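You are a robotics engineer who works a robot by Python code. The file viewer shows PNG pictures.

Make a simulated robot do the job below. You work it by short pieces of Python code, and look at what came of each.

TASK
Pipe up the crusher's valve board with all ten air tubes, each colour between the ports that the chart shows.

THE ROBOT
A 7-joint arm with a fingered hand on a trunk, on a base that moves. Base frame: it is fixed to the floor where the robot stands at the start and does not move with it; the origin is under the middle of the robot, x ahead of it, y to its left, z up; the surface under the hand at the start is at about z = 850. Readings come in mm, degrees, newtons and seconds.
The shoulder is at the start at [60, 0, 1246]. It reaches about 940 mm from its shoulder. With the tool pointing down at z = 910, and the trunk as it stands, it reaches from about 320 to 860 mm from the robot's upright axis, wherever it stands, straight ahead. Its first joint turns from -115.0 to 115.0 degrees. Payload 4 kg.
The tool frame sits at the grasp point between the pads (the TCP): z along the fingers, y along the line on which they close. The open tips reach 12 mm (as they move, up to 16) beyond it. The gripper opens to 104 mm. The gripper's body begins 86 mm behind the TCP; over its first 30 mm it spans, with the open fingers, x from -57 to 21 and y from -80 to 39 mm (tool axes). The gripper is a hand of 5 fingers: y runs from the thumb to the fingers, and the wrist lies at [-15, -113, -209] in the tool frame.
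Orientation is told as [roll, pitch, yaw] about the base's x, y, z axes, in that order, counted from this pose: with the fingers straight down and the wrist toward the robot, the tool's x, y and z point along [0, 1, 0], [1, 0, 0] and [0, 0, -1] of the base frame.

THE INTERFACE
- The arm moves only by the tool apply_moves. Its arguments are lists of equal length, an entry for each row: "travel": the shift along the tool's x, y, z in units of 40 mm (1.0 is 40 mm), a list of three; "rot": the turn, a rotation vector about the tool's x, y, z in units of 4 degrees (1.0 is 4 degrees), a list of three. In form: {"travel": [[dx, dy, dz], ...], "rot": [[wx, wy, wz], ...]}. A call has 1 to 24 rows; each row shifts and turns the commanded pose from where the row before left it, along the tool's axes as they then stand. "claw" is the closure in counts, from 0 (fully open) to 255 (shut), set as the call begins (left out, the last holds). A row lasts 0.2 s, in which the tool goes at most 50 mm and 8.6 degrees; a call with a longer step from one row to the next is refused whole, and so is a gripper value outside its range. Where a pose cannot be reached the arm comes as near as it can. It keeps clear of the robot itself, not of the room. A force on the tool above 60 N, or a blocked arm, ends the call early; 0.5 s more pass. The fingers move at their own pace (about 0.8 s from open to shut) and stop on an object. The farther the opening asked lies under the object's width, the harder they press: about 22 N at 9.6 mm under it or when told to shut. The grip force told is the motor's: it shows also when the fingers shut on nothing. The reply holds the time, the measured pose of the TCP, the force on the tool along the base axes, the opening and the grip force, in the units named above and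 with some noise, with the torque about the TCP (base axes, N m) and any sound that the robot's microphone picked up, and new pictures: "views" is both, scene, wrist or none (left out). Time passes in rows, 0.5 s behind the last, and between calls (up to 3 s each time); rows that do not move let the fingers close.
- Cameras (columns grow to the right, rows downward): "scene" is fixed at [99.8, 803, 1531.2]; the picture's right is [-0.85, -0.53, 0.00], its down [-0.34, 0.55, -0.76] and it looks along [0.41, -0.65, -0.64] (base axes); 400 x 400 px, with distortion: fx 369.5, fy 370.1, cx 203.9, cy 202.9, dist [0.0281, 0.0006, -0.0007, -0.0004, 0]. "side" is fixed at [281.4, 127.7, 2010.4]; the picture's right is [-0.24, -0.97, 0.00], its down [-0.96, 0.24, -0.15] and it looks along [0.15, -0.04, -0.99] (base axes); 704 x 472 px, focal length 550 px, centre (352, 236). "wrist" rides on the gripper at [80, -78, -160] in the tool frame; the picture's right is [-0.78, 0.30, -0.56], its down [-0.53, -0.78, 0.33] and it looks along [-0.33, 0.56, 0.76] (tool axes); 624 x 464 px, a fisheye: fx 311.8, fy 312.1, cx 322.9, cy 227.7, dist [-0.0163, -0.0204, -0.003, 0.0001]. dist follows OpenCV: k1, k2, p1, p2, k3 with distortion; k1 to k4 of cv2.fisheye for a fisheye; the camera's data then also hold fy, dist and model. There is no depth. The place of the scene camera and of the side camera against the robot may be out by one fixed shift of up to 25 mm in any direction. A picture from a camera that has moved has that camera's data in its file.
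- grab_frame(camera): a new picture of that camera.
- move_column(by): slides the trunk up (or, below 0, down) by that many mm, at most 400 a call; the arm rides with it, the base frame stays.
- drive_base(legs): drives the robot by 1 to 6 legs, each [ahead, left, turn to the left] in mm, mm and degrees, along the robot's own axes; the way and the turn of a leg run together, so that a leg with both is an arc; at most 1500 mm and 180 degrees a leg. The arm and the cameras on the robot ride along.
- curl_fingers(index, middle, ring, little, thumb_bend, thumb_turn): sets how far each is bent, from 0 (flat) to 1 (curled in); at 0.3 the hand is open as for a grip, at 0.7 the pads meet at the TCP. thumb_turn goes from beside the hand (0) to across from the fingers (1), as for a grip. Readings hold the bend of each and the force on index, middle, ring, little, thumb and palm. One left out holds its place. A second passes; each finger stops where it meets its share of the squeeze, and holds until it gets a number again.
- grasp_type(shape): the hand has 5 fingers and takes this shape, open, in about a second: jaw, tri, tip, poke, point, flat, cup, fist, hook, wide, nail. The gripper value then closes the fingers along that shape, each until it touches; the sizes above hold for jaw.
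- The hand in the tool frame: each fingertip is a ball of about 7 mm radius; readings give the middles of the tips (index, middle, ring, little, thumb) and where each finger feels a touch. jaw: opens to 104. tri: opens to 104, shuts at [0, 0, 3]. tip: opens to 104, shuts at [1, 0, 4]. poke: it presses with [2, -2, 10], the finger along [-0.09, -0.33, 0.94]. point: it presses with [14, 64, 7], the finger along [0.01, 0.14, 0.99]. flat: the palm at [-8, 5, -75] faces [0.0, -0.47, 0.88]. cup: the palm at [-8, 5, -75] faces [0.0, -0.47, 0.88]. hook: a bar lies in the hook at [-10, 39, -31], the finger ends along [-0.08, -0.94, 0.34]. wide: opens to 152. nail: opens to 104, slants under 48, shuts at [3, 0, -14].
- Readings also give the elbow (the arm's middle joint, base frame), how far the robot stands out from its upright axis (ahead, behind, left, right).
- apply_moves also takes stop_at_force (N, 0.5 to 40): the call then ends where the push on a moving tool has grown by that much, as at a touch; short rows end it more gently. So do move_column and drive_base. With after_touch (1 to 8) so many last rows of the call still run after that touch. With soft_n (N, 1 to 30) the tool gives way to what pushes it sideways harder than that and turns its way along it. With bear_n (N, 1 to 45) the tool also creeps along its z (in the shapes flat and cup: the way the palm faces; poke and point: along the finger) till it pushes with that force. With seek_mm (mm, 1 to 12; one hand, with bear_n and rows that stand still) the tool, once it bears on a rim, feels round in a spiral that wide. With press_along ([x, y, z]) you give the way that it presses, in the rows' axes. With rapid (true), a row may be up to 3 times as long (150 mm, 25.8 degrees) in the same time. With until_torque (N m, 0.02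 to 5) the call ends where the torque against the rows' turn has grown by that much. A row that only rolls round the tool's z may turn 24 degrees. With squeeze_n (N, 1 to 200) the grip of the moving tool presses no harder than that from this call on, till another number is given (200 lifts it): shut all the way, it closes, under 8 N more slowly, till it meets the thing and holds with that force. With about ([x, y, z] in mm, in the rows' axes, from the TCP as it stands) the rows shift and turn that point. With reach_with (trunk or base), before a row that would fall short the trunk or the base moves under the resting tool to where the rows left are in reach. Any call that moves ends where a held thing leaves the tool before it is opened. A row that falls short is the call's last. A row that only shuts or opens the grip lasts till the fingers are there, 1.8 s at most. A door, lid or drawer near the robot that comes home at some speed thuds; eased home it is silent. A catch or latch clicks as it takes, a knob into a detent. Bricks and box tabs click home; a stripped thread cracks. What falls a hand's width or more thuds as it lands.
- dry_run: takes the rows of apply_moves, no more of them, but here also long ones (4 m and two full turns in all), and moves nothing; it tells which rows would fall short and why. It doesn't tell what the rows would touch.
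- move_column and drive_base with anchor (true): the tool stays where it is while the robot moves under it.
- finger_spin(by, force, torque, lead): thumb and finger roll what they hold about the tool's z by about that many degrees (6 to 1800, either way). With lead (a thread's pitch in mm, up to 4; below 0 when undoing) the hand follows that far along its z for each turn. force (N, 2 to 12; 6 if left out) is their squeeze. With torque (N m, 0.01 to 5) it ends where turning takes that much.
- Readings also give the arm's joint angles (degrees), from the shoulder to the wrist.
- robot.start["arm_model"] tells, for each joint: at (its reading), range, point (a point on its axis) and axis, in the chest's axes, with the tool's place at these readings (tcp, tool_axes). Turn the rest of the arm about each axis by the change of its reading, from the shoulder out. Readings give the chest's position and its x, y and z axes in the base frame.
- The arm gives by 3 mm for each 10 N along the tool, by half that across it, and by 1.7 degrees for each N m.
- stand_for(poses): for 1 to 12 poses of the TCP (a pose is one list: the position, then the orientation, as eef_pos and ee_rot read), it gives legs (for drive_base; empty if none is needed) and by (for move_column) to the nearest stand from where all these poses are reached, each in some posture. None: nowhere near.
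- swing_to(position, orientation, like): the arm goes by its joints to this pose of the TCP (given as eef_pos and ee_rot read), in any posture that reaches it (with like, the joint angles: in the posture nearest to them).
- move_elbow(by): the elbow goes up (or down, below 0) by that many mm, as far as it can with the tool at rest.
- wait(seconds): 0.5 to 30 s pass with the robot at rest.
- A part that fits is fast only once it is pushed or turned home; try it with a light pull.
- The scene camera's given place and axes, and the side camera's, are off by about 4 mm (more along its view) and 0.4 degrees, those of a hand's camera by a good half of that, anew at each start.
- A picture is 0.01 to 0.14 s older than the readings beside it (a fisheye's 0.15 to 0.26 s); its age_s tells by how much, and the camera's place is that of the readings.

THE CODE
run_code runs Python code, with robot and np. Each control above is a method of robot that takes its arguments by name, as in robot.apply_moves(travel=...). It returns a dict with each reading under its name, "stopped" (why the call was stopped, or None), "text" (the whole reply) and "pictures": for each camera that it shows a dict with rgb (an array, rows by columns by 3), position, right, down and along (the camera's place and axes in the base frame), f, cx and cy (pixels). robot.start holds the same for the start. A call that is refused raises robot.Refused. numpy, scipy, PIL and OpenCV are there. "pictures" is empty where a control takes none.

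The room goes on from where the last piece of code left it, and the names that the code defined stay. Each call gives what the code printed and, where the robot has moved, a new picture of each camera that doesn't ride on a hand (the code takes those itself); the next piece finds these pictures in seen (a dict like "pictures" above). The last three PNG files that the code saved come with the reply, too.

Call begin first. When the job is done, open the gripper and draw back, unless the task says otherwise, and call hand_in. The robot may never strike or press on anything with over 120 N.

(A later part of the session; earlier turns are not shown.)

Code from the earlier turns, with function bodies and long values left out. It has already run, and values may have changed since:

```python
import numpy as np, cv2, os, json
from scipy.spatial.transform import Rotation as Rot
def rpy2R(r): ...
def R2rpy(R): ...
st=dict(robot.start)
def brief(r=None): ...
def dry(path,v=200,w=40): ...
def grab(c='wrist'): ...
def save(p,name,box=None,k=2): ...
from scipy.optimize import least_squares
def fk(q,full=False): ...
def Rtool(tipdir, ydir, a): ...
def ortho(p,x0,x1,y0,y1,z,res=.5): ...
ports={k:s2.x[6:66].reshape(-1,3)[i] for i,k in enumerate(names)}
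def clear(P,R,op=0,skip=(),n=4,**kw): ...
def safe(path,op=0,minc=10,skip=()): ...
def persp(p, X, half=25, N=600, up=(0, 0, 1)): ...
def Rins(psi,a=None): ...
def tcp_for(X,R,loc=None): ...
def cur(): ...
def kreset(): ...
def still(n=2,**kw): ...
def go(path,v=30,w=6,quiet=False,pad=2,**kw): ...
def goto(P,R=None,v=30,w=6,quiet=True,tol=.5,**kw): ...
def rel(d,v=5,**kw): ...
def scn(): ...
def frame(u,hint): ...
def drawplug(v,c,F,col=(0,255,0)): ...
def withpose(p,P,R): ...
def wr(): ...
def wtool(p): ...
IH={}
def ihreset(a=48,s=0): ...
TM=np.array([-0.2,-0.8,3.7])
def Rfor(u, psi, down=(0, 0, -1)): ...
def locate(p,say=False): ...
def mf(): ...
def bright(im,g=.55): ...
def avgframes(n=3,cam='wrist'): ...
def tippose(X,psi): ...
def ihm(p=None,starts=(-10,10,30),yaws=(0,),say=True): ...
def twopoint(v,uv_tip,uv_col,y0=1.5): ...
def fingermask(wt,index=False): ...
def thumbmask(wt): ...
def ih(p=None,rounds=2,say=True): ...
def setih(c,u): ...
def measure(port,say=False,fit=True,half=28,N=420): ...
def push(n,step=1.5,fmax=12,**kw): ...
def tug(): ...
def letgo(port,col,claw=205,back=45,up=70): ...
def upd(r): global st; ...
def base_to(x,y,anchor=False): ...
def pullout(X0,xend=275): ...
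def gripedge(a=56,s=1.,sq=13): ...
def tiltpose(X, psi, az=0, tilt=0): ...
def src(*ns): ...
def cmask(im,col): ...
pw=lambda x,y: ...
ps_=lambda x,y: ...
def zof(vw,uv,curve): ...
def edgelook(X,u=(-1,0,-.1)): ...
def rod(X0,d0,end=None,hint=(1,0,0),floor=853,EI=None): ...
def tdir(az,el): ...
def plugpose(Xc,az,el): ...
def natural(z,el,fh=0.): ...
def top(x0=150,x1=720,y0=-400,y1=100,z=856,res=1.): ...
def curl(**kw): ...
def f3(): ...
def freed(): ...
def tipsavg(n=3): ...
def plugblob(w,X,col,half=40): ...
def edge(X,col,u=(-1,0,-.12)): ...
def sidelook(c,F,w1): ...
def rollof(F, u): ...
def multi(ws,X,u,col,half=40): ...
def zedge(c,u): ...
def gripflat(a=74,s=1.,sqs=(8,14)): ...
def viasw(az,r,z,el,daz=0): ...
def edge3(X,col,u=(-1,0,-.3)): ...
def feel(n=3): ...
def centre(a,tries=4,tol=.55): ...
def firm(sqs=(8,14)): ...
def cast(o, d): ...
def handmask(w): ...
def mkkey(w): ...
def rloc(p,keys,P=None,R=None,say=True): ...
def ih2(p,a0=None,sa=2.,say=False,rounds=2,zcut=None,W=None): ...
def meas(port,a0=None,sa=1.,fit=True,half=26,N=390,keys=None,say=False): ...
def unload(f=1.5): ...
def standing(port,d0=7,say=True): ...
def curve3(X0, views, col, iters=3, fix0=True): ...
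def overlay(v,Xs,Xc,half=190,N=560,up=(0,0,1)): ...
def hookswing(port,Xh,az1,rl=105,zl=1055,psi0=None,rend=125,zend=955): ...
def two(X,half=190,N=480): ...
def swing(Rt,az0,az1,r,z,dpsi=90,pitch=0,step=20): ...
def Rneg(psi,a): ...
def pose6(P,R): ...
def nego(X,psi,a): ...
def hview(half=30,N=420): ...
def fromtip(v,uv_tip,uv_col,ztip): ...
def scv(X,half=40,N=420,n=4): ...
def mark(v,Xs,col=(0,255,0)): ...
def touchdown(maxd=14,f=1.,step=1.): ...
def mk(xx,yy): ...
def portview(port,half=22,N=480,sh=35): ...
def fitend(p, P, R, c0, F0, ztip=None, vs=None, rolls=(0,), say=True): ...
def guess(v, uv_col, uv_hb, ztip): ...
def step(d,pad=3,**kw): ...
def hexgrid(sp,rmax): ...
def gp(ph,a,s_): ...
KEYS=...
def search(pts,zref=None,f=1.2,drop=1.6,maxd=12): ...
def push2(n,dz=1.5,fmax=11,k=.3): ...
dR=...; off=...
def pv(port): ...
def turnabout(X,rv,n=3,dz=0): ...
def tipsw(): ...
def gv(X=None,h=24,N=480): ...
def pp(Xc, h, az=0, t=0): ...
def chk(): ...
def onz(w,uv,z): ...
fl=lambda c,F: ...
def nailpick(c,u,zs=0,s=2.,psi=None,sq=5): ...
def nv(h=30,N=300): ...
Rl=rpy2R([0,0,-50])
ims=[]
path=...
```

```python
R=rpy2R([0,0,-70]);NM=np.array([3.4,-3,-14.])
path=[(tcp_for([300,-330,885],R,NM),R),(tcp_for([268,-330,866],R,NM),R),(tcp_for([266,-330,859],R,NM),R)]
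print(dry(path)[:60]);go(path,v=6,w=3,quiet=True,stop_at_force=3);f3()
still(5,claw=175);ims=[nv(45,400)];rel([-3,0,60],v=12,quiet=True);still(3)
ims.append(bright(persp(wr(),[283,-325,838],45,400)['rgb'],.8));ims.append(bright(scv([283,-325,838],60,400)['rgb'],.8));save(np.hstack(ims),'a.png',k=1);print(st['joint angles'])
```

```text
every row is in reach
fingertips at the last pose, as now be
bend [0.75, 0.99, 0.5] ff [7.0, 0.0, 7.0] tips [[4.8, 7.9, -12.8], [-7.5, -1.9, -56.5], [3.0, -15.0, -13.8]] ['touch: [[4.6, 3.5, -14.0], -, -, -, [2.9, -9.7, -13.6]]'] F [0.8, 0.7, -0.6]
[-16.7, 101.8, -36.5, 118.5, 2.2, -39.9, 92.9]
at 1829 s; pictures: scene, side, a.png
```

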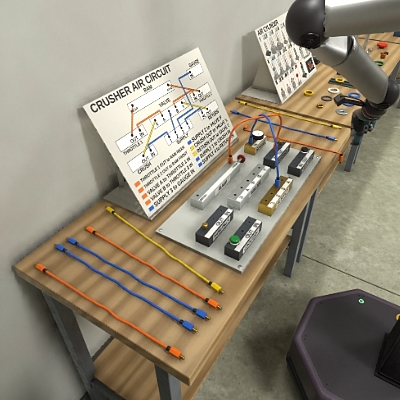

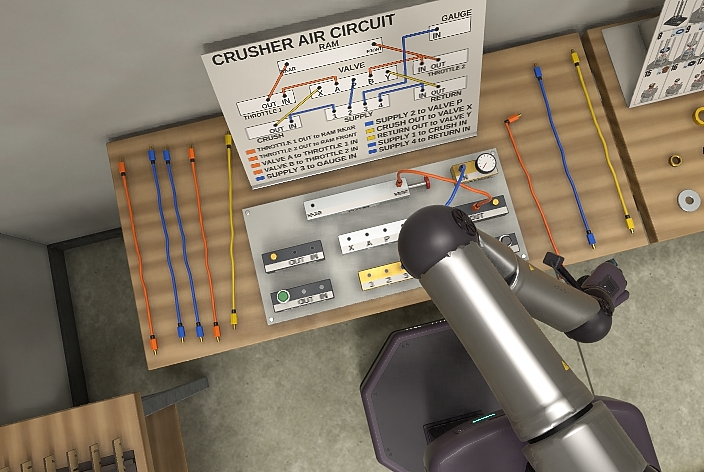

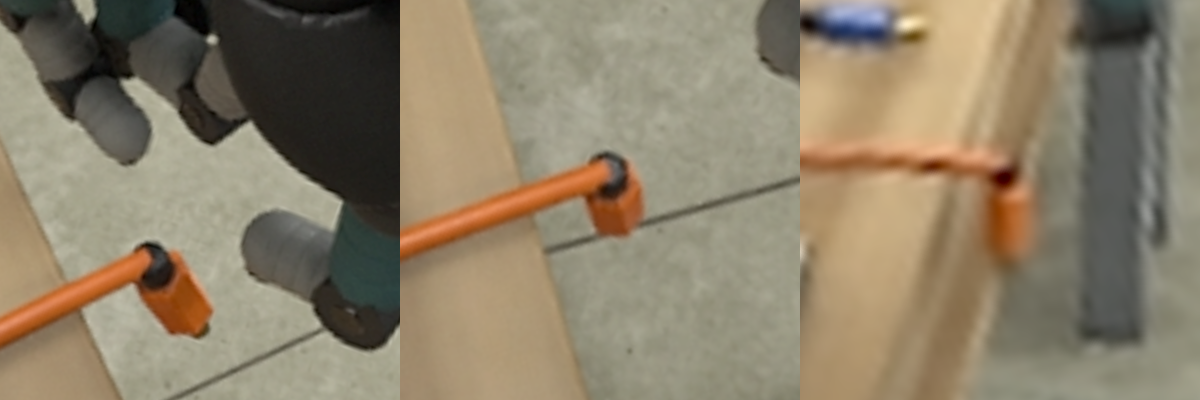

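```python
RG=np.array(robot.start['arm_model']['range'],float)
def chest(): return np.array(st['chest position'],float),np.array(st['chest axes'],float).T
def iksol(P,R,C=None,q_=None,n=24,seed=0):
    C=chest()[0] if C is None else np.array(C,float);Pl=np.array(P)-C;rs=np.random.RandomState(seed);out=[];mid=RG.mean(1);hw=(RG[:,1]-RG[:,0])/2
    for k in range(n if q_ is None else 1):
        s0=np.clip(q_,RG[:,0]+.5,RG[:,1]-.5) if q_ is not None else mid+hw*rs.uniform(-.8,.8,7)
        def f(q):
            p,Rq=fk(q);return np.r_[(p-Pl),Rot.from_matrix(Rq@R.T).as_rotvec(degrees=True)*3,((q-mid)/hw)**3*1.5]
        s=least_squares(f,s0,bounds=(RG[:,0],RG[:,1]),max_nfev=60)
        if np.linalg.norm(s.fun[:6])<1.5 and not any(np.abs(s.x-o[1]).max()<12 for o in out): out.append((float(np.minimum(s.x-RG[:,0],RG[:,1]-s.x).min()),s.x,fk(s.x,True)[2][3]+C))
    return sorted(out,key=lambda o:-o[0])
print(fk(st['joint angles'])[0]+chest()[0],cur()[0])
for C in ([-140,-100,1240],[-140,-100,1100],[-140,-180,1150]):
    print(C)
    for nm,P,R in (('edge',[280,-325,835],Rins(85,68)),('T2IN',ports['T2IN']+[0,0,20],Rins(70,68))):
        for o in iksol(P,R,C,n=12)[:3]: print(' ',nm,round(o[0]),o[1].round(),o[2].round())
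```

```text
Traceback (most recent call last):
  File "code236", line 12, in <module>
    print(fk(st['joint angles'])[0]+chest()[0],cur()[0])
          ~~^^^^^^^^^^^^^^^^^^^^
  File "code7", line 10, in fk
    Ri=rodr(AX[i],np.radians(q[i]-q0[i]))
                                  ~~^^^
IndexError: index 2 is out of bounds for axis 0 with size 2
at 1829 s; pictures: none, as the robot has not moved
```

```python
def _mkfk():
    m=robot.start['arm_model'];PT_=np.array(m['point'],float);AX_=np.array(m['axis'],float);AX_/=np.linalg.norm(AX_,axis=1,keepdims=True);Q0=np.array(m['at']);T0=np.array(m['tcp'],float);R0=np.array(m['tool_axes'],float).T
    K=[np.array([[0,-a[2],a[1]],[a[2],0,-a[0]],[-a[1],a[0],0]]) for a in AX_]
    def fk(q,full=False):
        R=np.eye(3);t=np.zeros(3);pts=[];axs=[]
        for i in range(7):
            pts.append(R@PT_[i]+t);axs.append(R@AX_[i]);th=np.radians(q[i]-Q0[i]);Ri=np.eye(3)+np.sin(th)*K[i]+(1-np.cos(th))*K[i]@K[i]
            t=t+R@(PT_[i]-Ri@PT_[i]);R=R@Ri
        return (R@T0+t,R@R0,np.array(pts),np.array(axs)) if full else (R@T0+t,R@R0)
    return fk
fk=_mkfk()
print(fk(st['joint angles'])[0]+chest()[0],cur()[0],R2rpy(fk(st['joint angles'])[1]))
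for C in ([-140,-100,1240],[-140,-100,1100],[-140,-200,1150]):
    print(C)
    for nm,P,R in (('edge',[280,-325,835],Rins(85,68)),('T2IN',ports['T2IN']+[0,0,20],Rins(70,68))):
        for o in iksol(P,R,C,n=12)[:3]: print(' ',nm,round(o[0]),o[1].round(),o[2].round())
```

```text
[ 259.9 -331.9  905.6] [ 260.7 -333.8  904.9] [  0.2  -0.2 -70.2]
[-140, -100, 1240]
  edge 45 [ 67.  84.   4.  94.  78.  69. 107.] [  55. -420. 1276.]
  edge 42 [ 63.  84.  -1.  94. -97. -73. -74.] [  80. -408. 1277.]
  T2IN 43 [ 26.  73.  13. 109. -37. -66. -88.] [ 219. -247. 1345.]
  T2IN 41 [ 11.  71.  -2. 109. -31. -74. -75.] [ 244. -164. 1354.]
  T2IN 27 [ 52.  85.  39. 109. 137.  47.  66.] [ 133. -375. 1268.]
[-140, -100, 1100]
  edge 42 [ 66.  61.   3. 110.  78.  71. 114.] [  43. -378. 1272.]
  edge 42 [  64.   61.    1.  110. -101.  -73.  -67.] [  53. -373. 1272.]
  edge 28 [  84.   64.   23.  110. -116.  -56.  -60.] [ -48. -413. 1252.]
  T2IN 31 [-22.  55. -39. 121. -28. -77. -43.] [ 186.    7. 1300.]
  T2IN 31 [  3.  46. -11. 121. -34. -66. -62.] [ 172. -113. 1342.]
  T2IN 31 [ 26.  47.  14. 121. -36. -56. -78.] [ 149. -210. 1340.]
[-140, -200, 1150]
  edge 33 [ 60.  70.   6. 119. -89. -67. -86.] [  83. -484. 1272.]
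  edge 33 [ 65.  70.  10. 119.  89.  63.  94.] [  61. -497. 1268.]
  edge 33 [ 78.  74.  21. 119.  80.  50.  96.] [  -9. -528. 1248.]
  T2IN 33 [-40.  66. -38. 119.  -7. -73. -41.] [ 163.    7. 1295.]
  T2IN 33 [ 11.  57.  17. 119. -17. -63. -89.] [ 207. -254. 1343.]
  T2IN 20 [ 66. 135.  85. 119.   5. -45. 145.] [  20. -423.  901.]
at 1829 s; pictures: none, as the robot has not moved
```

```python
goto(np.array([230,-345,1000.]),v=20);upd(robot.grasp_type(shape='tri'));still(2,claw=205)
base_to(-140,-100,anchor=True)
upd(robot.move_column(by=1240-chest()[0][2],anchor=True));kreset();print(st['joint angles'])
Rg=Rins(85,68)
try:
    upd(robot.swing_to(position=[225,-330,960],orientation=R2rpy(Rg).tolist(),like=[63,75,-1,100,-97,-73,-74]));kreset();brief();print(st['joint angles'])
except robot.Refused as e: print('refused',e)
```

```text
base [-133.3, -99.2, 0.1] [230.3, -346.2, 1000.9]
[-16.5, 45.5, -52.5, 130.5, -37.1, -10.0, 90.3]
t 1848.4 pos [224.4, -330.7, 958.6] rot [-67.8, 0.1, 84.9] F [0.0, -0.1, 0.0] T [0.01, 0.0, -0.03] w 21.9 ff [0.0, 0.1, 0.0, 0.0, 0.0, 0.1] stop None []
[65.9, 62.7, -6.8, 112.5, -103.6, -79.4, -72.7]
at 1848 s; pictures: scene, side
```

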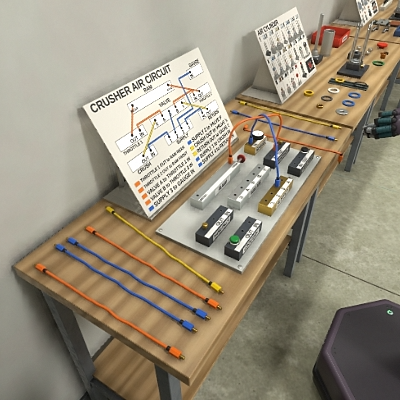

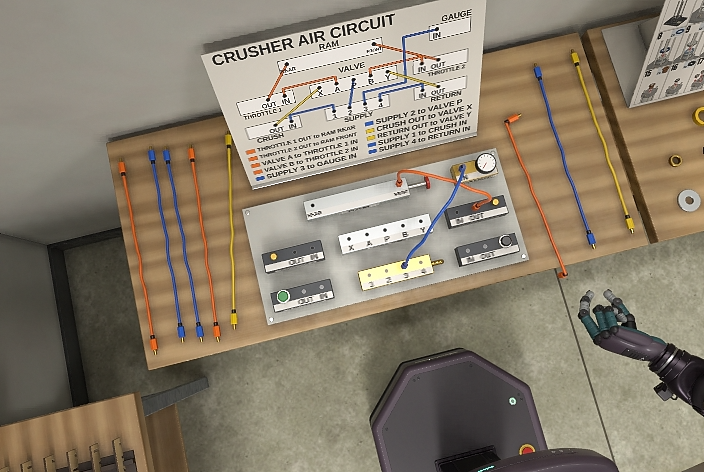

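```python
def hang3(X,col,psi=85,a=68,u=(0,0,-1),offs=((-45,85,25),(-40,-55,10),(-30,0,0))):
    R=Rins(psi,a);fw=tdir(psi-90,0);lf=tdir(psi,0);ws=[]
    poses=[(tcp_for(np.array(X)+fw*o[0]+lf*o[1]+[0,0,o[2]],R,TM),R) for o in offs]
    if not safe(poses,op=10,minc=8): return None
    for P,R_ in poses: goto(P,R_,v=25);still(1);ws.append(wr())
    c,F,ims=multi(ws,X,u,col);IH.update(ec=c,eF=F,ws=ws);return ims
ims=hang3([280,-322,833],'o')
if ims: save(np.hstack(ims),'a.png',k=1.2);print(np.degrees(np.arctan2(IH['eF'][1,0],IH['eF'][0,0]))%60)
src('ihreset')
```

```text
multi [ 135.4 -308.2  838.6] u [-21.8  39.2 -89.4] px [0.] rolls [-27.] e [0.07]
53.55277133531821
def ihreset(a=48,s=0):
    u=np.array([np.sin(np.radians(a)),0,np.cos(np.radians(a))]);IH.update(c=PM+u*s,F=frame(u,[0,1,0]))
at 1855 s; pictures: scene, side, a.png
```

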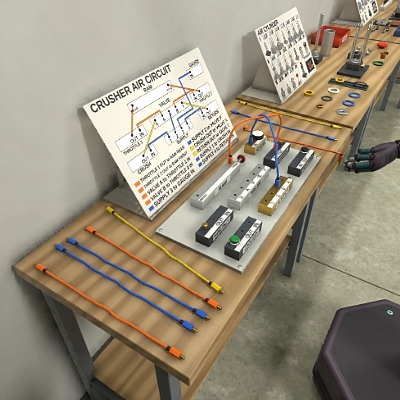

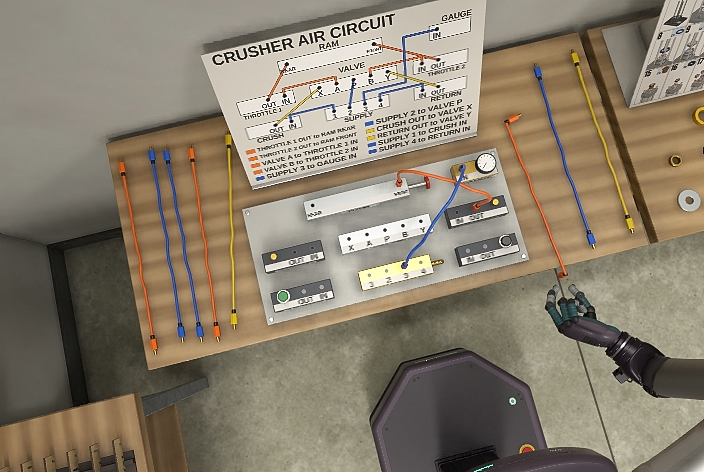

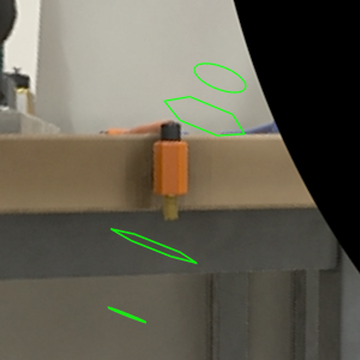

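```python
save(np.hstack([bright(persp(w,[280,-322,833],45,400)['rgb'],.8) for w in IH['ws']]),'a.png',k=1);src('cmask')
print([persp(w,[280,-322,833],45,400)['rgb'][200,200] for w in IH['ws']])
```

```text
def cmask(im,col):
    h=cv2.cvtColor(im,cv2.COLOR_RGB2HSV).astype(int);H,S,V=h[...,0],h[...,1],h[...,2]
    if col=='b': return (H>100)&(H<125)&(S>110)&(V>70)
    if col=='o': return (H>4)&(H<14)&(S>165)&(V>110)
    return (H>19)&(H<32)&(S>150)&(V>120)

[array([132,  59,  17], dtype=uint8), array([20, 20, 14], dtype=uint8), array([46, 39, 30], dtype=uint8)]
at 1855 s; pictures: a.png
```

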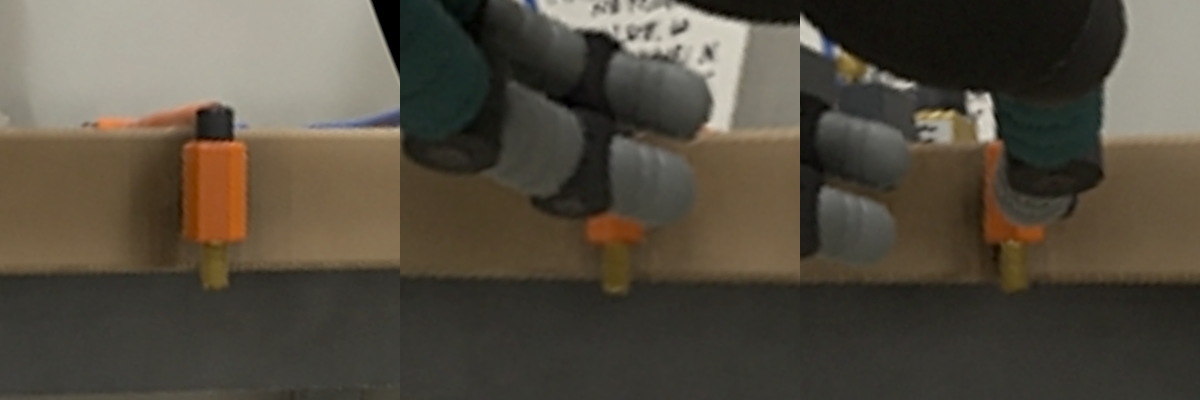

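```python
hang3.__defaults__=(85,68,(0,0,-1),((-30,-70,42),(-35,80,25),(-22,0,36)))
ims=hang3([280,-325,834],'o')
if ims: save(np.hstack(ims),'a.png',k=1.2);print(np.degrees(np.arctan2(IH['eF'][1,0],IH['eF'][0,0]))%60)
```

```text
multi [ 280.  -325.4  834.9] u [  -1.6    0.  -100. ] px [0.3 0.4 0.6] rolls [-22. -23. -21.] e [0.08, 0.13, 0.1]
52.110445495191016
at 1862 s; pictures: scene, side, a.png
```

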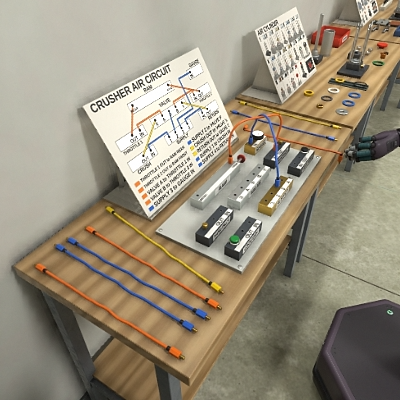

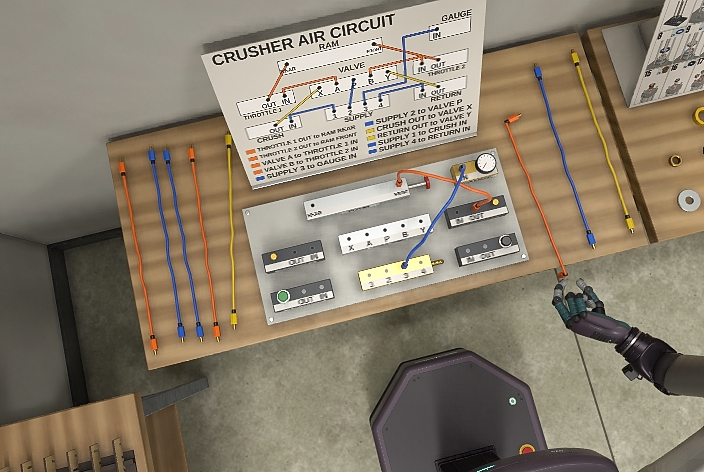

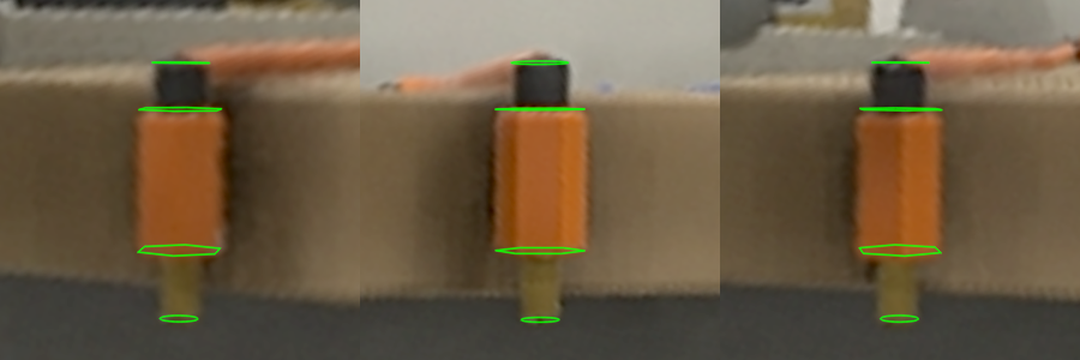

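```python
def griphang(a=70,s=2.,psi=90,bias=.5,sqs=(8,13),flats=True):
    c,F=IH['ec'],IH['eF'];u=F[:,2];y0=tdir(psi,0);y0=y0-u*(y0@u);y0/=np.linalg.norm(y0)
    ys=[F[:,0]*np.cos(t)+F[:,1]*np.sin(t) for t in np.radians(np.arange(0,360,60))];y=max(ys,key=lambda v:v@y0) if flats else y0
    R=Rtool(u,y,a);P=tcp_for(c-u*s,R,TM+[0,0,-bias]);print(clear(P,R,op=8,n=2),R2rpy(R));n=np.cross(u,y);n*=np.sign(n@R[:,2])
    path=[(P-n*35+[0,0,3],R),(P-n*12,R)]
    if not safe(path+[(P,R)],op=8,minc=1): return None
    go(path,quiet=True,v=15);goto(P,R,v=3,tol=.4)
    ihreset(a,s);IH['held']=True;ih2(grab(),a,1.);ims=[ihv()]
    still(8,claw=255,squeeze_n=3);O,Ff=feel();nz=np.array([-np.cos(np.radians(a)),0,np.sin(np.radians(a))]);print('feel',O@nz,Ff)
    if Ff[:2].min()>.5:
        for q in sqs:
            if st['finger forces'][4]<2: break
            still(4,claw=255,squeeze_n=q)
    f3();ih2(avgframes(2),a,2.);ims.append(ihv());return ims
def ihv(N=360,half=28):
    print('a %.1f yaw %.1f s %.1f c %s tip %s e %.2f'%(IH['a'],IH['yaw'],IH['s'],IH['c'],IH['tip'],IH['e']))
    return bright(drawplug(persp(wtool(IH['p']),IH['c'],half,N,up=-IH['u']),IH['c'],IH['F']),.75)
ims=griphang(70,2.,105)
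if ims: save(np.hstack(ims+[bright(scv(IH['ec'],45,360)['rgb'],.8)]),'a.png',k=1.2)
```

```text
[(7.2, 'thumb', 'table'), (15.7, 'mid', 'table')] [-69.2  -0.4 112.1]
a 70.3 yaw -1.2 s 1.9 c [ 1.5 -1.9  4.5] tip [22.  -2.4 11.8] e 0.08
feel [2.3 0.2 1.8] [1.2 1.7 2.8]
bend [0.68, 0.68, 0.67] ff [4.0, 7.1, 10.8] tips [[9.0, 10.1, 4.5], [-8.8, 9.6, 4.5], [0.3, -12.0, 2.7]] ['touch: [[8.1, 5.7, 6.4], [-7.1, 4.5, 3.4], -, -, [-1.6, -7.2, 4.1]]'] F [-0.3, 0.7, -0.4]
a 69.5 yaw -2.5 s 2.2 c [ 1.8 -1.9  4.5] tip [22.2 -2.8 12.1] e 0.19
at 1872 s; pictures: scene, side, a.png
```

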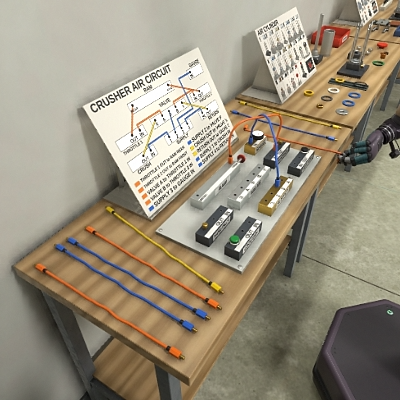

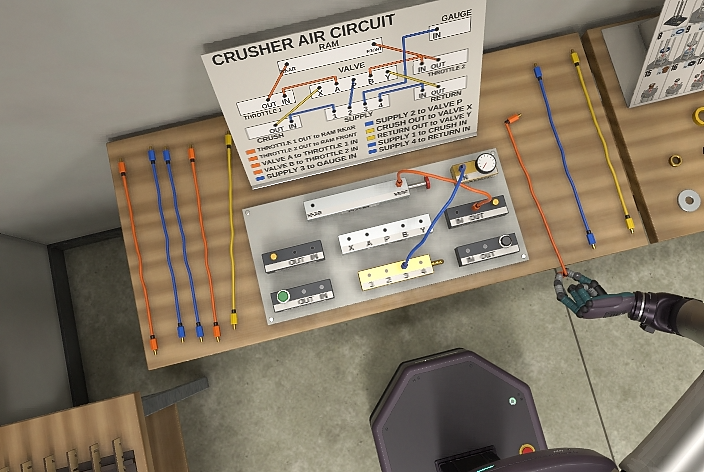

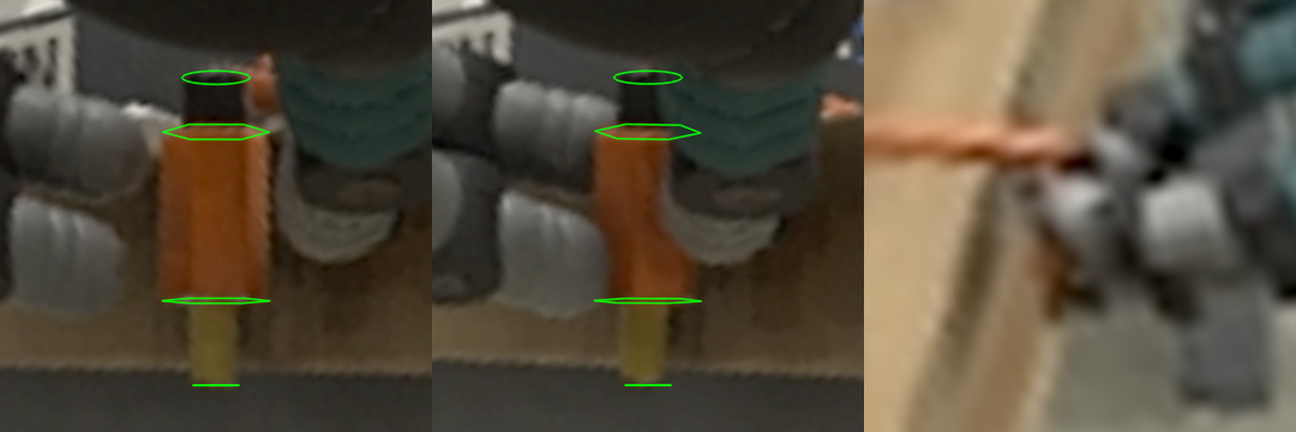

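```python
still(4,claw=212,squeeze_n=12);p_,R_=cur();nz=np.array([-np.cos(np.radians(70)),0,np.sin(np.radians(70))]);goto(p_+R_@nz*2.0,R_,v=1,tol=.4);still(4)
ok=centre(70)
if ok:
    for q in (8,13): still(4,claw=255,squeeze_n=q)
    O,Ff=feel();print(O@nz,Ff);ih2(avgframes(2),70,2.);save(np.hstack([ihv(),bright(scv(IH['ec'],45,360)['rgb'],.8)]),'a.png',k=1.2)
```

```text
feel [ 1.7 -4.7 -1.1] [1.6 1.1 2.7] tips y [11.6, 10.2, -11.1]
feel [ 0.  -6.4 -2.2] [2.3 0.7 2.8] tips y [9.8, 9.3, -12.2]
feel [-14.1   nan -11.6] [4.3 0.  5. ] tips y [5.2, 2.8, -9.0]
feel [-14.5   nan  -8.6] [2.3 0.  3.9] tips y [5.8, 4.3, -7.0]
at 1895 s; pictures: scene, side
```

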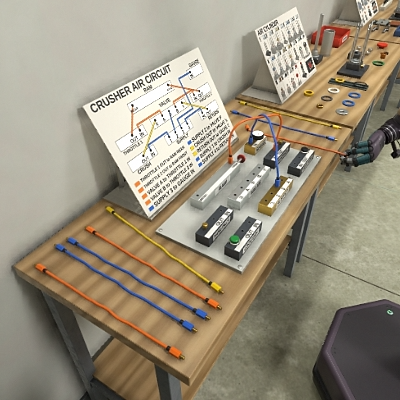

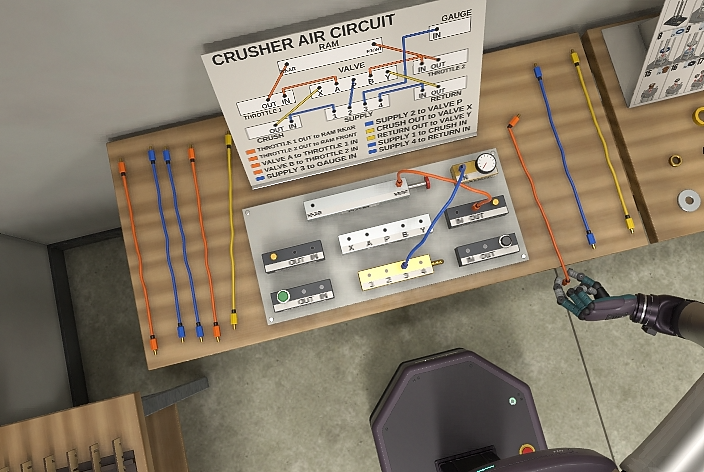

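```python
IH['held']=False;still(4,claw=185);p_,R_=cur();im0=bright(persp(wr(),IH['ec'],45,360)['rgb'],.75)
go([(p_+[-40,-16,4],R_)],v=6,quiet=True,stop_at_force=2);still(6,claw=205)
ims=hang3([268,-330,832],'o',psi=95)
if ims: save(np.hstack([cv2.resize(im0,(300,300))]+ims),'a.png',k=1.2);print(np.degrees(np.arctan2(IH['eF'][1,0],IH['eF'][0,0]))%60)
```

```text
multi [ 265.1 -328.3  833.8] u [  -2.5   -0.6 -100. ] px [0.4 0.5] rolls [16. 29.] e [0.06, 0.14]
7.562504312649665
at 1910 s; pictures: scene, side, a.png
```

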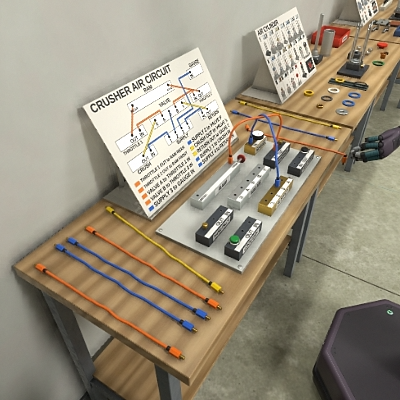

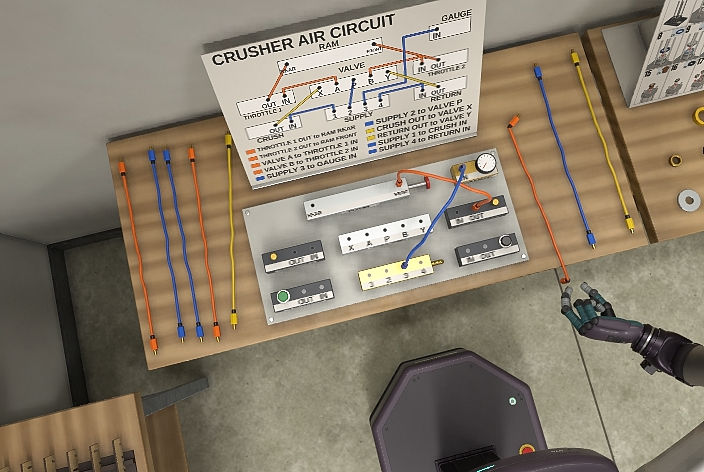

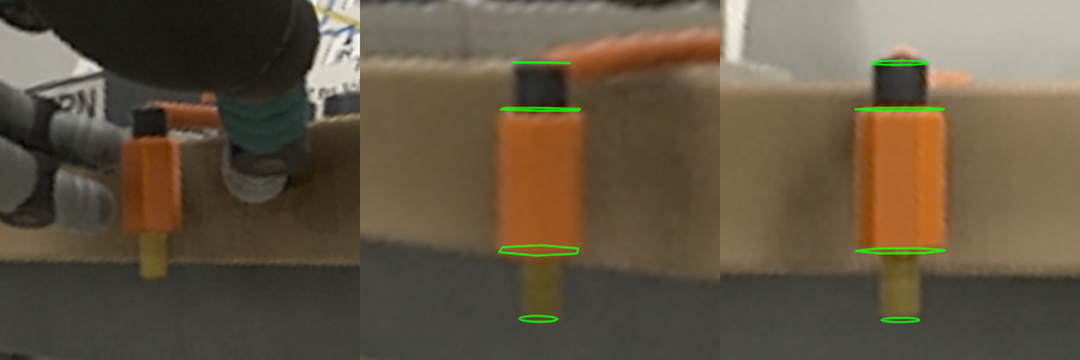

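```python
IH['eF']=frame(IH['eF'][:,2],tdir(63,0))
ims=griphang(70,2.5,70,bias=1.0)
if ims: save(np.hstack(ims+[bright(scv(IH['ec'],45,360)['rgb'],.8)]),'a.png',k=1.2)
```

```text
[(16.2, 'mid', 'table'), (21.9, 'index', 'table')] [-68.9   1.   63. ]
a 70.3 yaw -0.2 s 1.8 c [1.6 0.5 4.2] tip [22.1  0.4 11.6] e 0.22
feel [ 2.8 -1.4  2. ] [0.9 2.6 3.1]
bend [0.69, 0.67, 0.69] ff [3.7, 8.0, 11.2] tips [[8.8, 8.9, 3.4], [-8.4, 10.1, 4.4], [0.2, -9.5, 3.2]] ['touch: [[5.9, 5.2, 5.4], [-7.4, 7.9, 3.2], -, -, [-1.3, -2.8, 4.0]]'] F [0.3, -0.6, 0.0]
a 70.0 yaw -4.7 s 2.0 c [ 1.5 -1.2  4.8] tip [21.9 -3.  12.3] e 0.35
at 1919 s; pictures: scene, side, a.png
```

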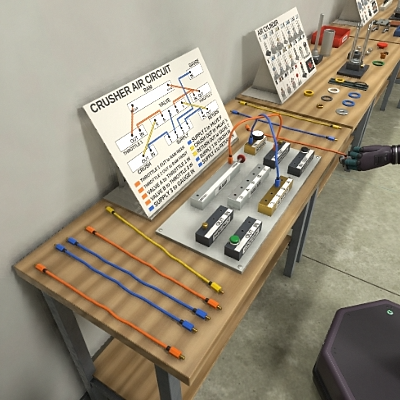

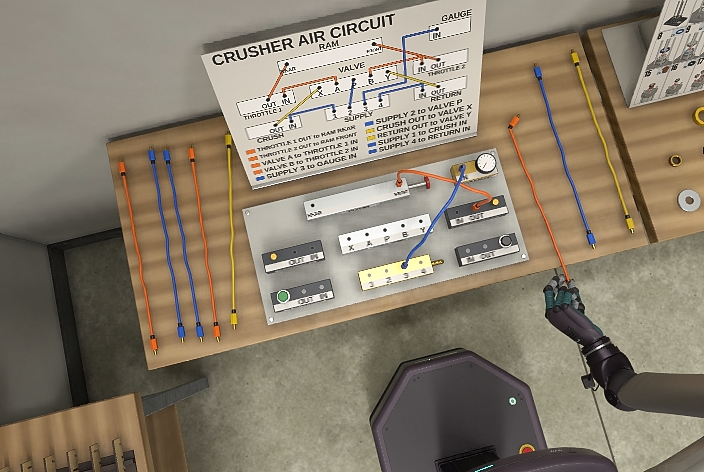

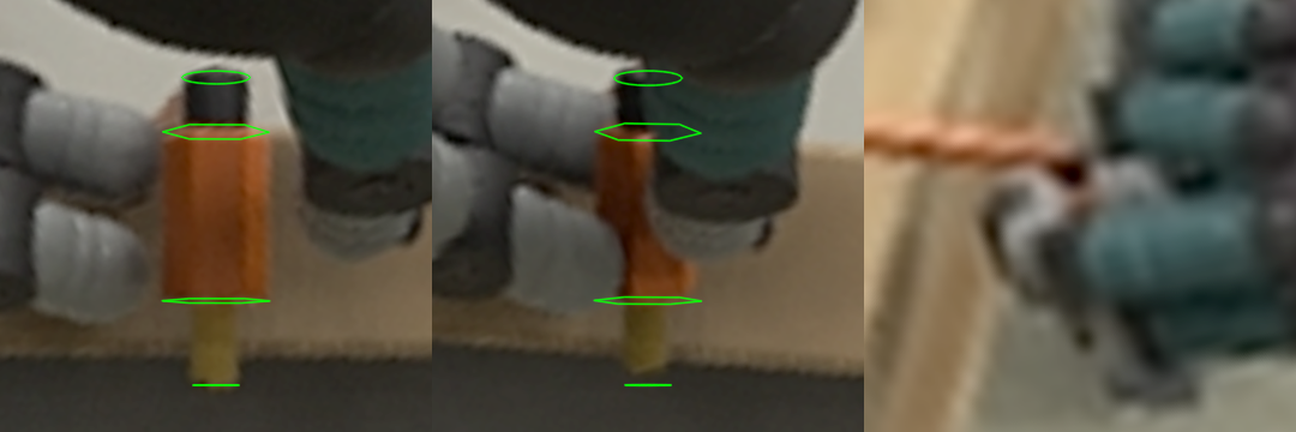

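```python
ims=[]
for k in range(2):
    p=avgframes(3);res=[]
    for a0 in (45,52,59,66,73):
        ihreset(a0,2);ih2(p,a0,.3,rounds=2);res.append((round(IH['e'],3),a0))
    print(res);a0=min(res)[1];ihreset(a0,2);ih2(p,a0,3.,rounds=3);ims.append(ihv());O,Ff=feel();print(O,Ff)
    if k==0: upd(robot.wait(seconds=5))
save(np.hstack(ims+[bright(scv(IH['ec'],30,360,n=6)['rgb'],.7)]),'a.png',k=1.2)
```

```text
[(0.406, 45), (0.374, 52), (0.354, 59), (0.365, 66), (0.366, 73)]
a 56.8 yaw 1.4 s 1.8 c [ 0.9 -0.7  5.4] tip [19.1 -0.2 17.3] e 0.36
[[-2.  -3.8  2.1]
 [ 1.1 -3.2 -1.3]
 [-2.2  6.1  0.7]] [ 3.7  8.1 11.2]
[(0.389, 45), (0.375, 52), (0.373, 59), (0.35, 66), (0.388, 73)]
a 67.0 yaw -4.6 s 2.3 c [ 1.8 -1.2  5. ] tip [21.8 -2.9 13.5] e 0.36
[[-1.8 -4.   2.9]
 [ 0.3 -4.7 -1. ]
 [-0.9  4.2  0.9]] [ 3.7  9.5 11.9]
at 1925 s; pictures: scene, side, a.png
```

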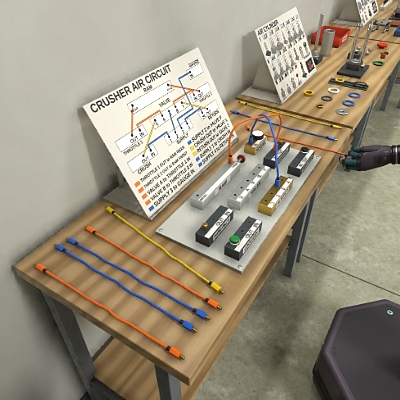

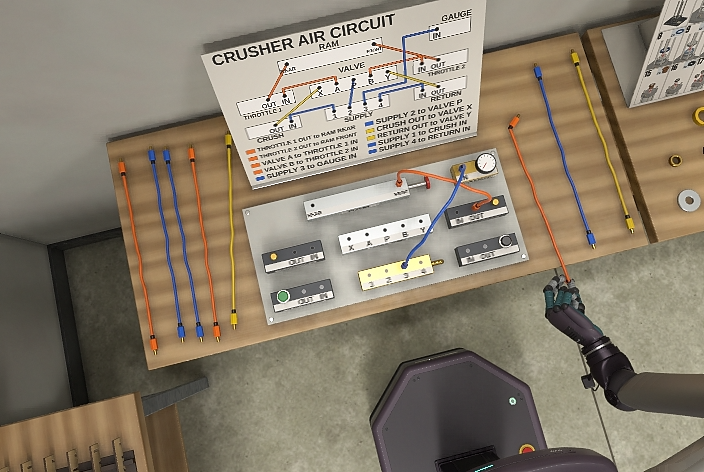

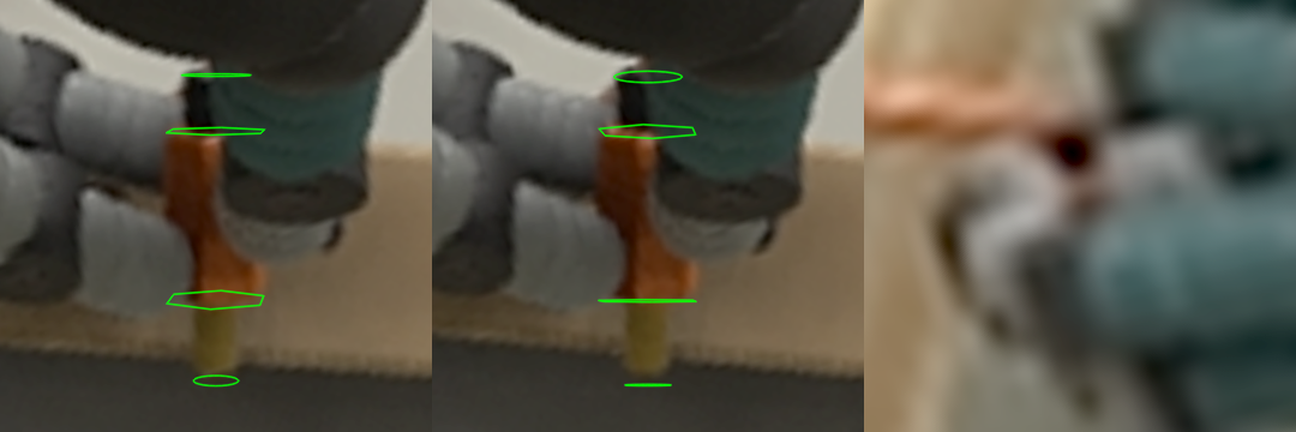

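```python
setih([1.2,-.9,5.4],[np.sin(np.radians(62)),-.02,np.cos(np.radians(62))])
path=[pp([262,-328,880],155),pp([275,-320,950],158),pp([330,-255,990],162),pp([395,-170,990],165)]
if safe(path,op=2,minc=5):
    go(path[:2],v=10,w=3,quiet=True,stop_at_force=3);chk()
    if not st['stopped']: go(path[2:],v=10,w=3,quiet=True);chk()
p=avgframes(2);ih2(p,62,2.);save(np.hstack([ihv(480),two([430,-220,920],200)]),'a.png',k=1);save(bright(p['rgb'],.7),'b.png',k=1.2)
```

```text
ff [3.5, 6.1, 8.2] tips [[7.5, 7.6, 3.1], [-7.5, 11.5, 4.2], [0.8, -9.8, 3.1]] F [-0.1  0.   0.1] q [66.0, 60.0, 5.0, 122.0, -81.0, -64.0, -74.0]
ff [3.3, 6.0, 8.0] tips [[7.5, 7.6, 3.1], [-7.5, 11.5, 4.2], [1.0, -9.2, 3.6]] F [ 0.4 -0.3 -0.5] q [46.0, 54.0, 20.0, 125.0, -56.0, -53.0, -78.0]
a 55.4 yaw 1.6 s 1.0 c [ 0.5 -1.3  4.4] tip [18.5 -0.7 16.8] e 0.82
at 1936 s; pictures: scene, side, a.png, b.png
```

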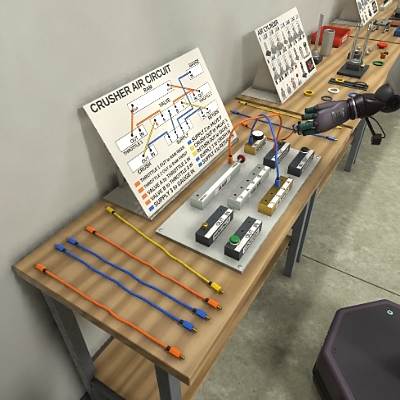

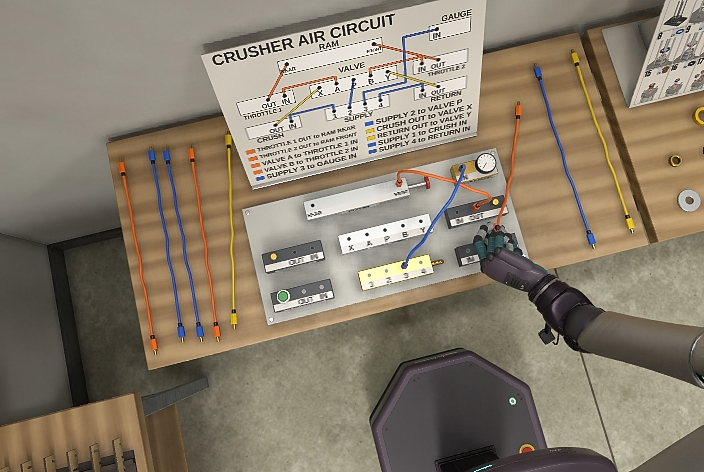

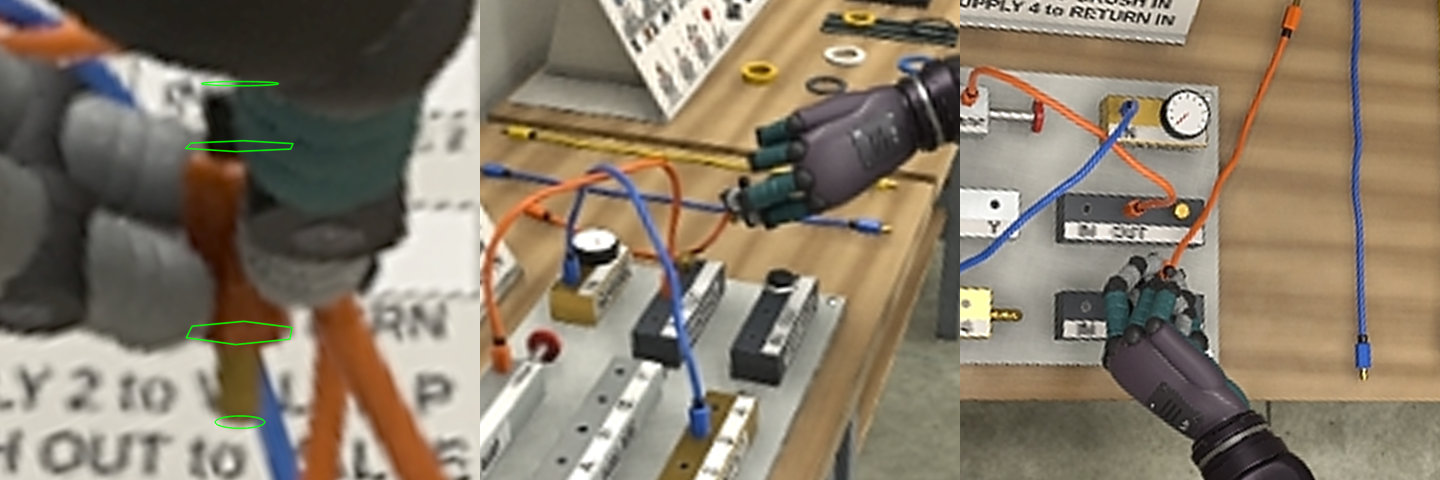

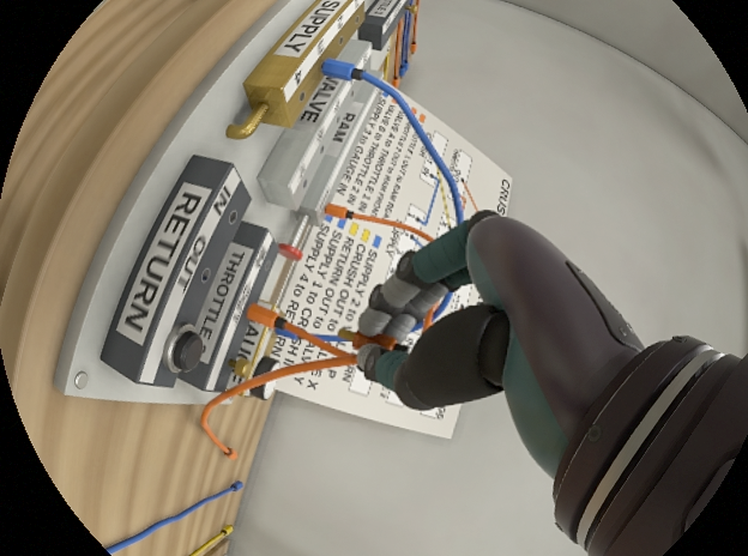

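```python
def fixoff(p=None):
    global off,dR
    p=p or avgframes(2);P,R=locate(p,say=True);Pc,Rc=cur();off=P-Pc;dR=R@Rc.T;return withpose(p,P,R)
def cw(p=None): return withpose(p or grab(),cur()[0]+off,dR@cur()[1])
def tipto(X,psi):
    R=Rfor(IH['u'],psi);return (np.array(X,float)-R@IH['tip']-off,dR.T@R)
still(2,squeeze_n=7);chk();w=fixoff();KEYS.append(mkkey(w))
setih([.8,-.9,5.8],[np.sin(np.radians(58)),-.10,np.cos(np.radians(58))])
G=ports['T2IN'];path=[tipto(G+[-18,-5,55],75),tipto(G+[0,0,25],75),tipto(G+[0,0,12],75)]
if safe(path,op=2,minc=5): go(path,v=8,w=3,quiet=True,stop_at_force=3);still(2);chk()
p=avgframes(3);P,R=rloc(p,KEYS[-1:],say=True);w=withpose(p,P,R);v=persp(w,G+[0,0,22],30,480)
save(np.hstack([bright(mark(v,[G+[0,0,z] for z in (0,12,24,36,48)]),.7),bright(mark(scv(G+[0,0,22],40,480,n=6),[G+[0,0,z] for z in (0,12,48)]),.7)]),'a.png',k=1.2)
```

```text
ff [1.9, 4.0, 5.5] tips [[9.9, 9.2, 3.0], [-8.7, 11.0, 3.8], [0.9, -9.4, 3.5]] F [-0.2 -0.2 -0.1] q [46.0, 54.0, 20.0, 125.0, -56.0, -53.0, -78.0]
locate [-0.4  1.4 -0.5] [0.01, 0.17, 0.1] {'P': 0.1, 'B': 0.5, 'Y': 0.2, 'T2IN': 1.8, 'S1': 0.1, 'S2': 0.2, 'S4': 0.1, 'RIN': 0.3, 'ROUT': 0.2}
t 1941.7 pos [452.5, -128.9, 938.8] rot [-58.2, -5.2, 74.6] F [-1.7, 0.6, 1.0] T [0.01, -0.01, -0.05] w 3.1 ff [1.6, 5.5, 0.0, 0.0, 5.1, 0.0] stop stopped in row 16: the force on the tool changed by as much as was asked; the commanded pose now lies on the row's line, as far along as the tool got ['touch: [[6.5, 3.0, 6.6], [-8.1, 9.3, 4.1], -, -, [-2.1, -3.3, 5.3]]', "joints allow a turn about the tool's z of: [90.0, -340.0]", "stopped in row 16: the force on the tool changed by as much as was asked; the commanded pose now lies on the row's line, as far along as the tool got"]
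ff [1.7, 5.6, 4.9] tips [[7.0, 6.7, 1.7], [-8.2, 13.6, 5.5], [-2.7, -9.0, 2.7]] F [-1.8  0.2  1.5] q [39.0, 66.0, 23.0, 112.0, -52.0, -49.0, -75.0]
rloc [-1.3  0.7  0.2] [0.18, -0.1, 0.14] n 123 near 78 med px 0.19
at 1942 s; pictures: scene, side, a.png
```

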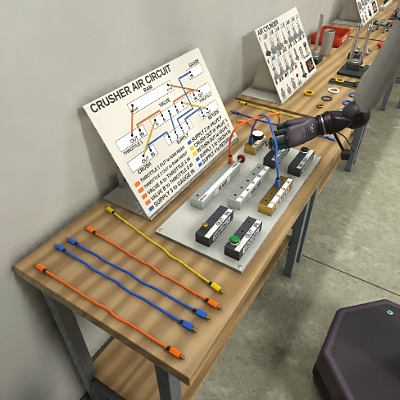

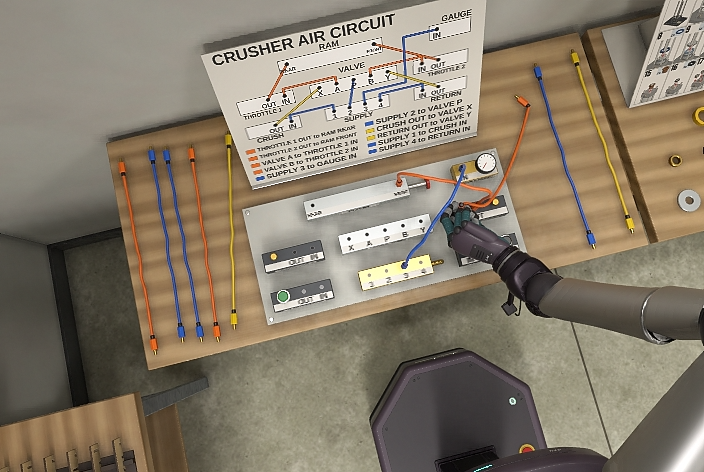

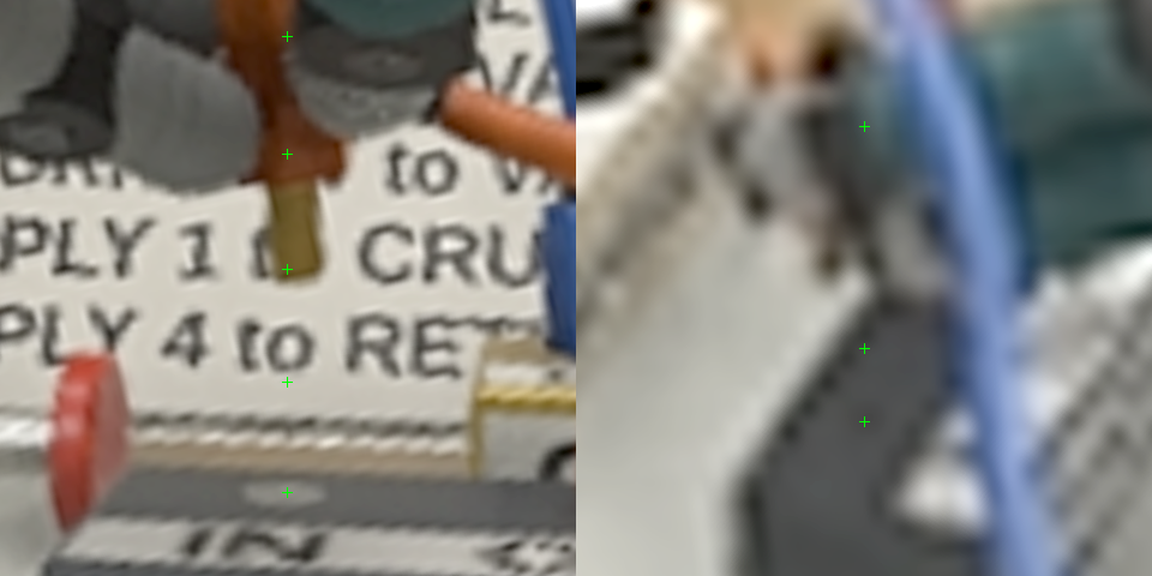

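```python
save(two([480,-200,920],130,600),'a.png',k=1);save(bright(p['rgb'],.7),'b.png',k=1.5);print(mf())
```

```text
[-1.8  0.2  1.5]
at 1942 s; pictures: a.png, b.png
```

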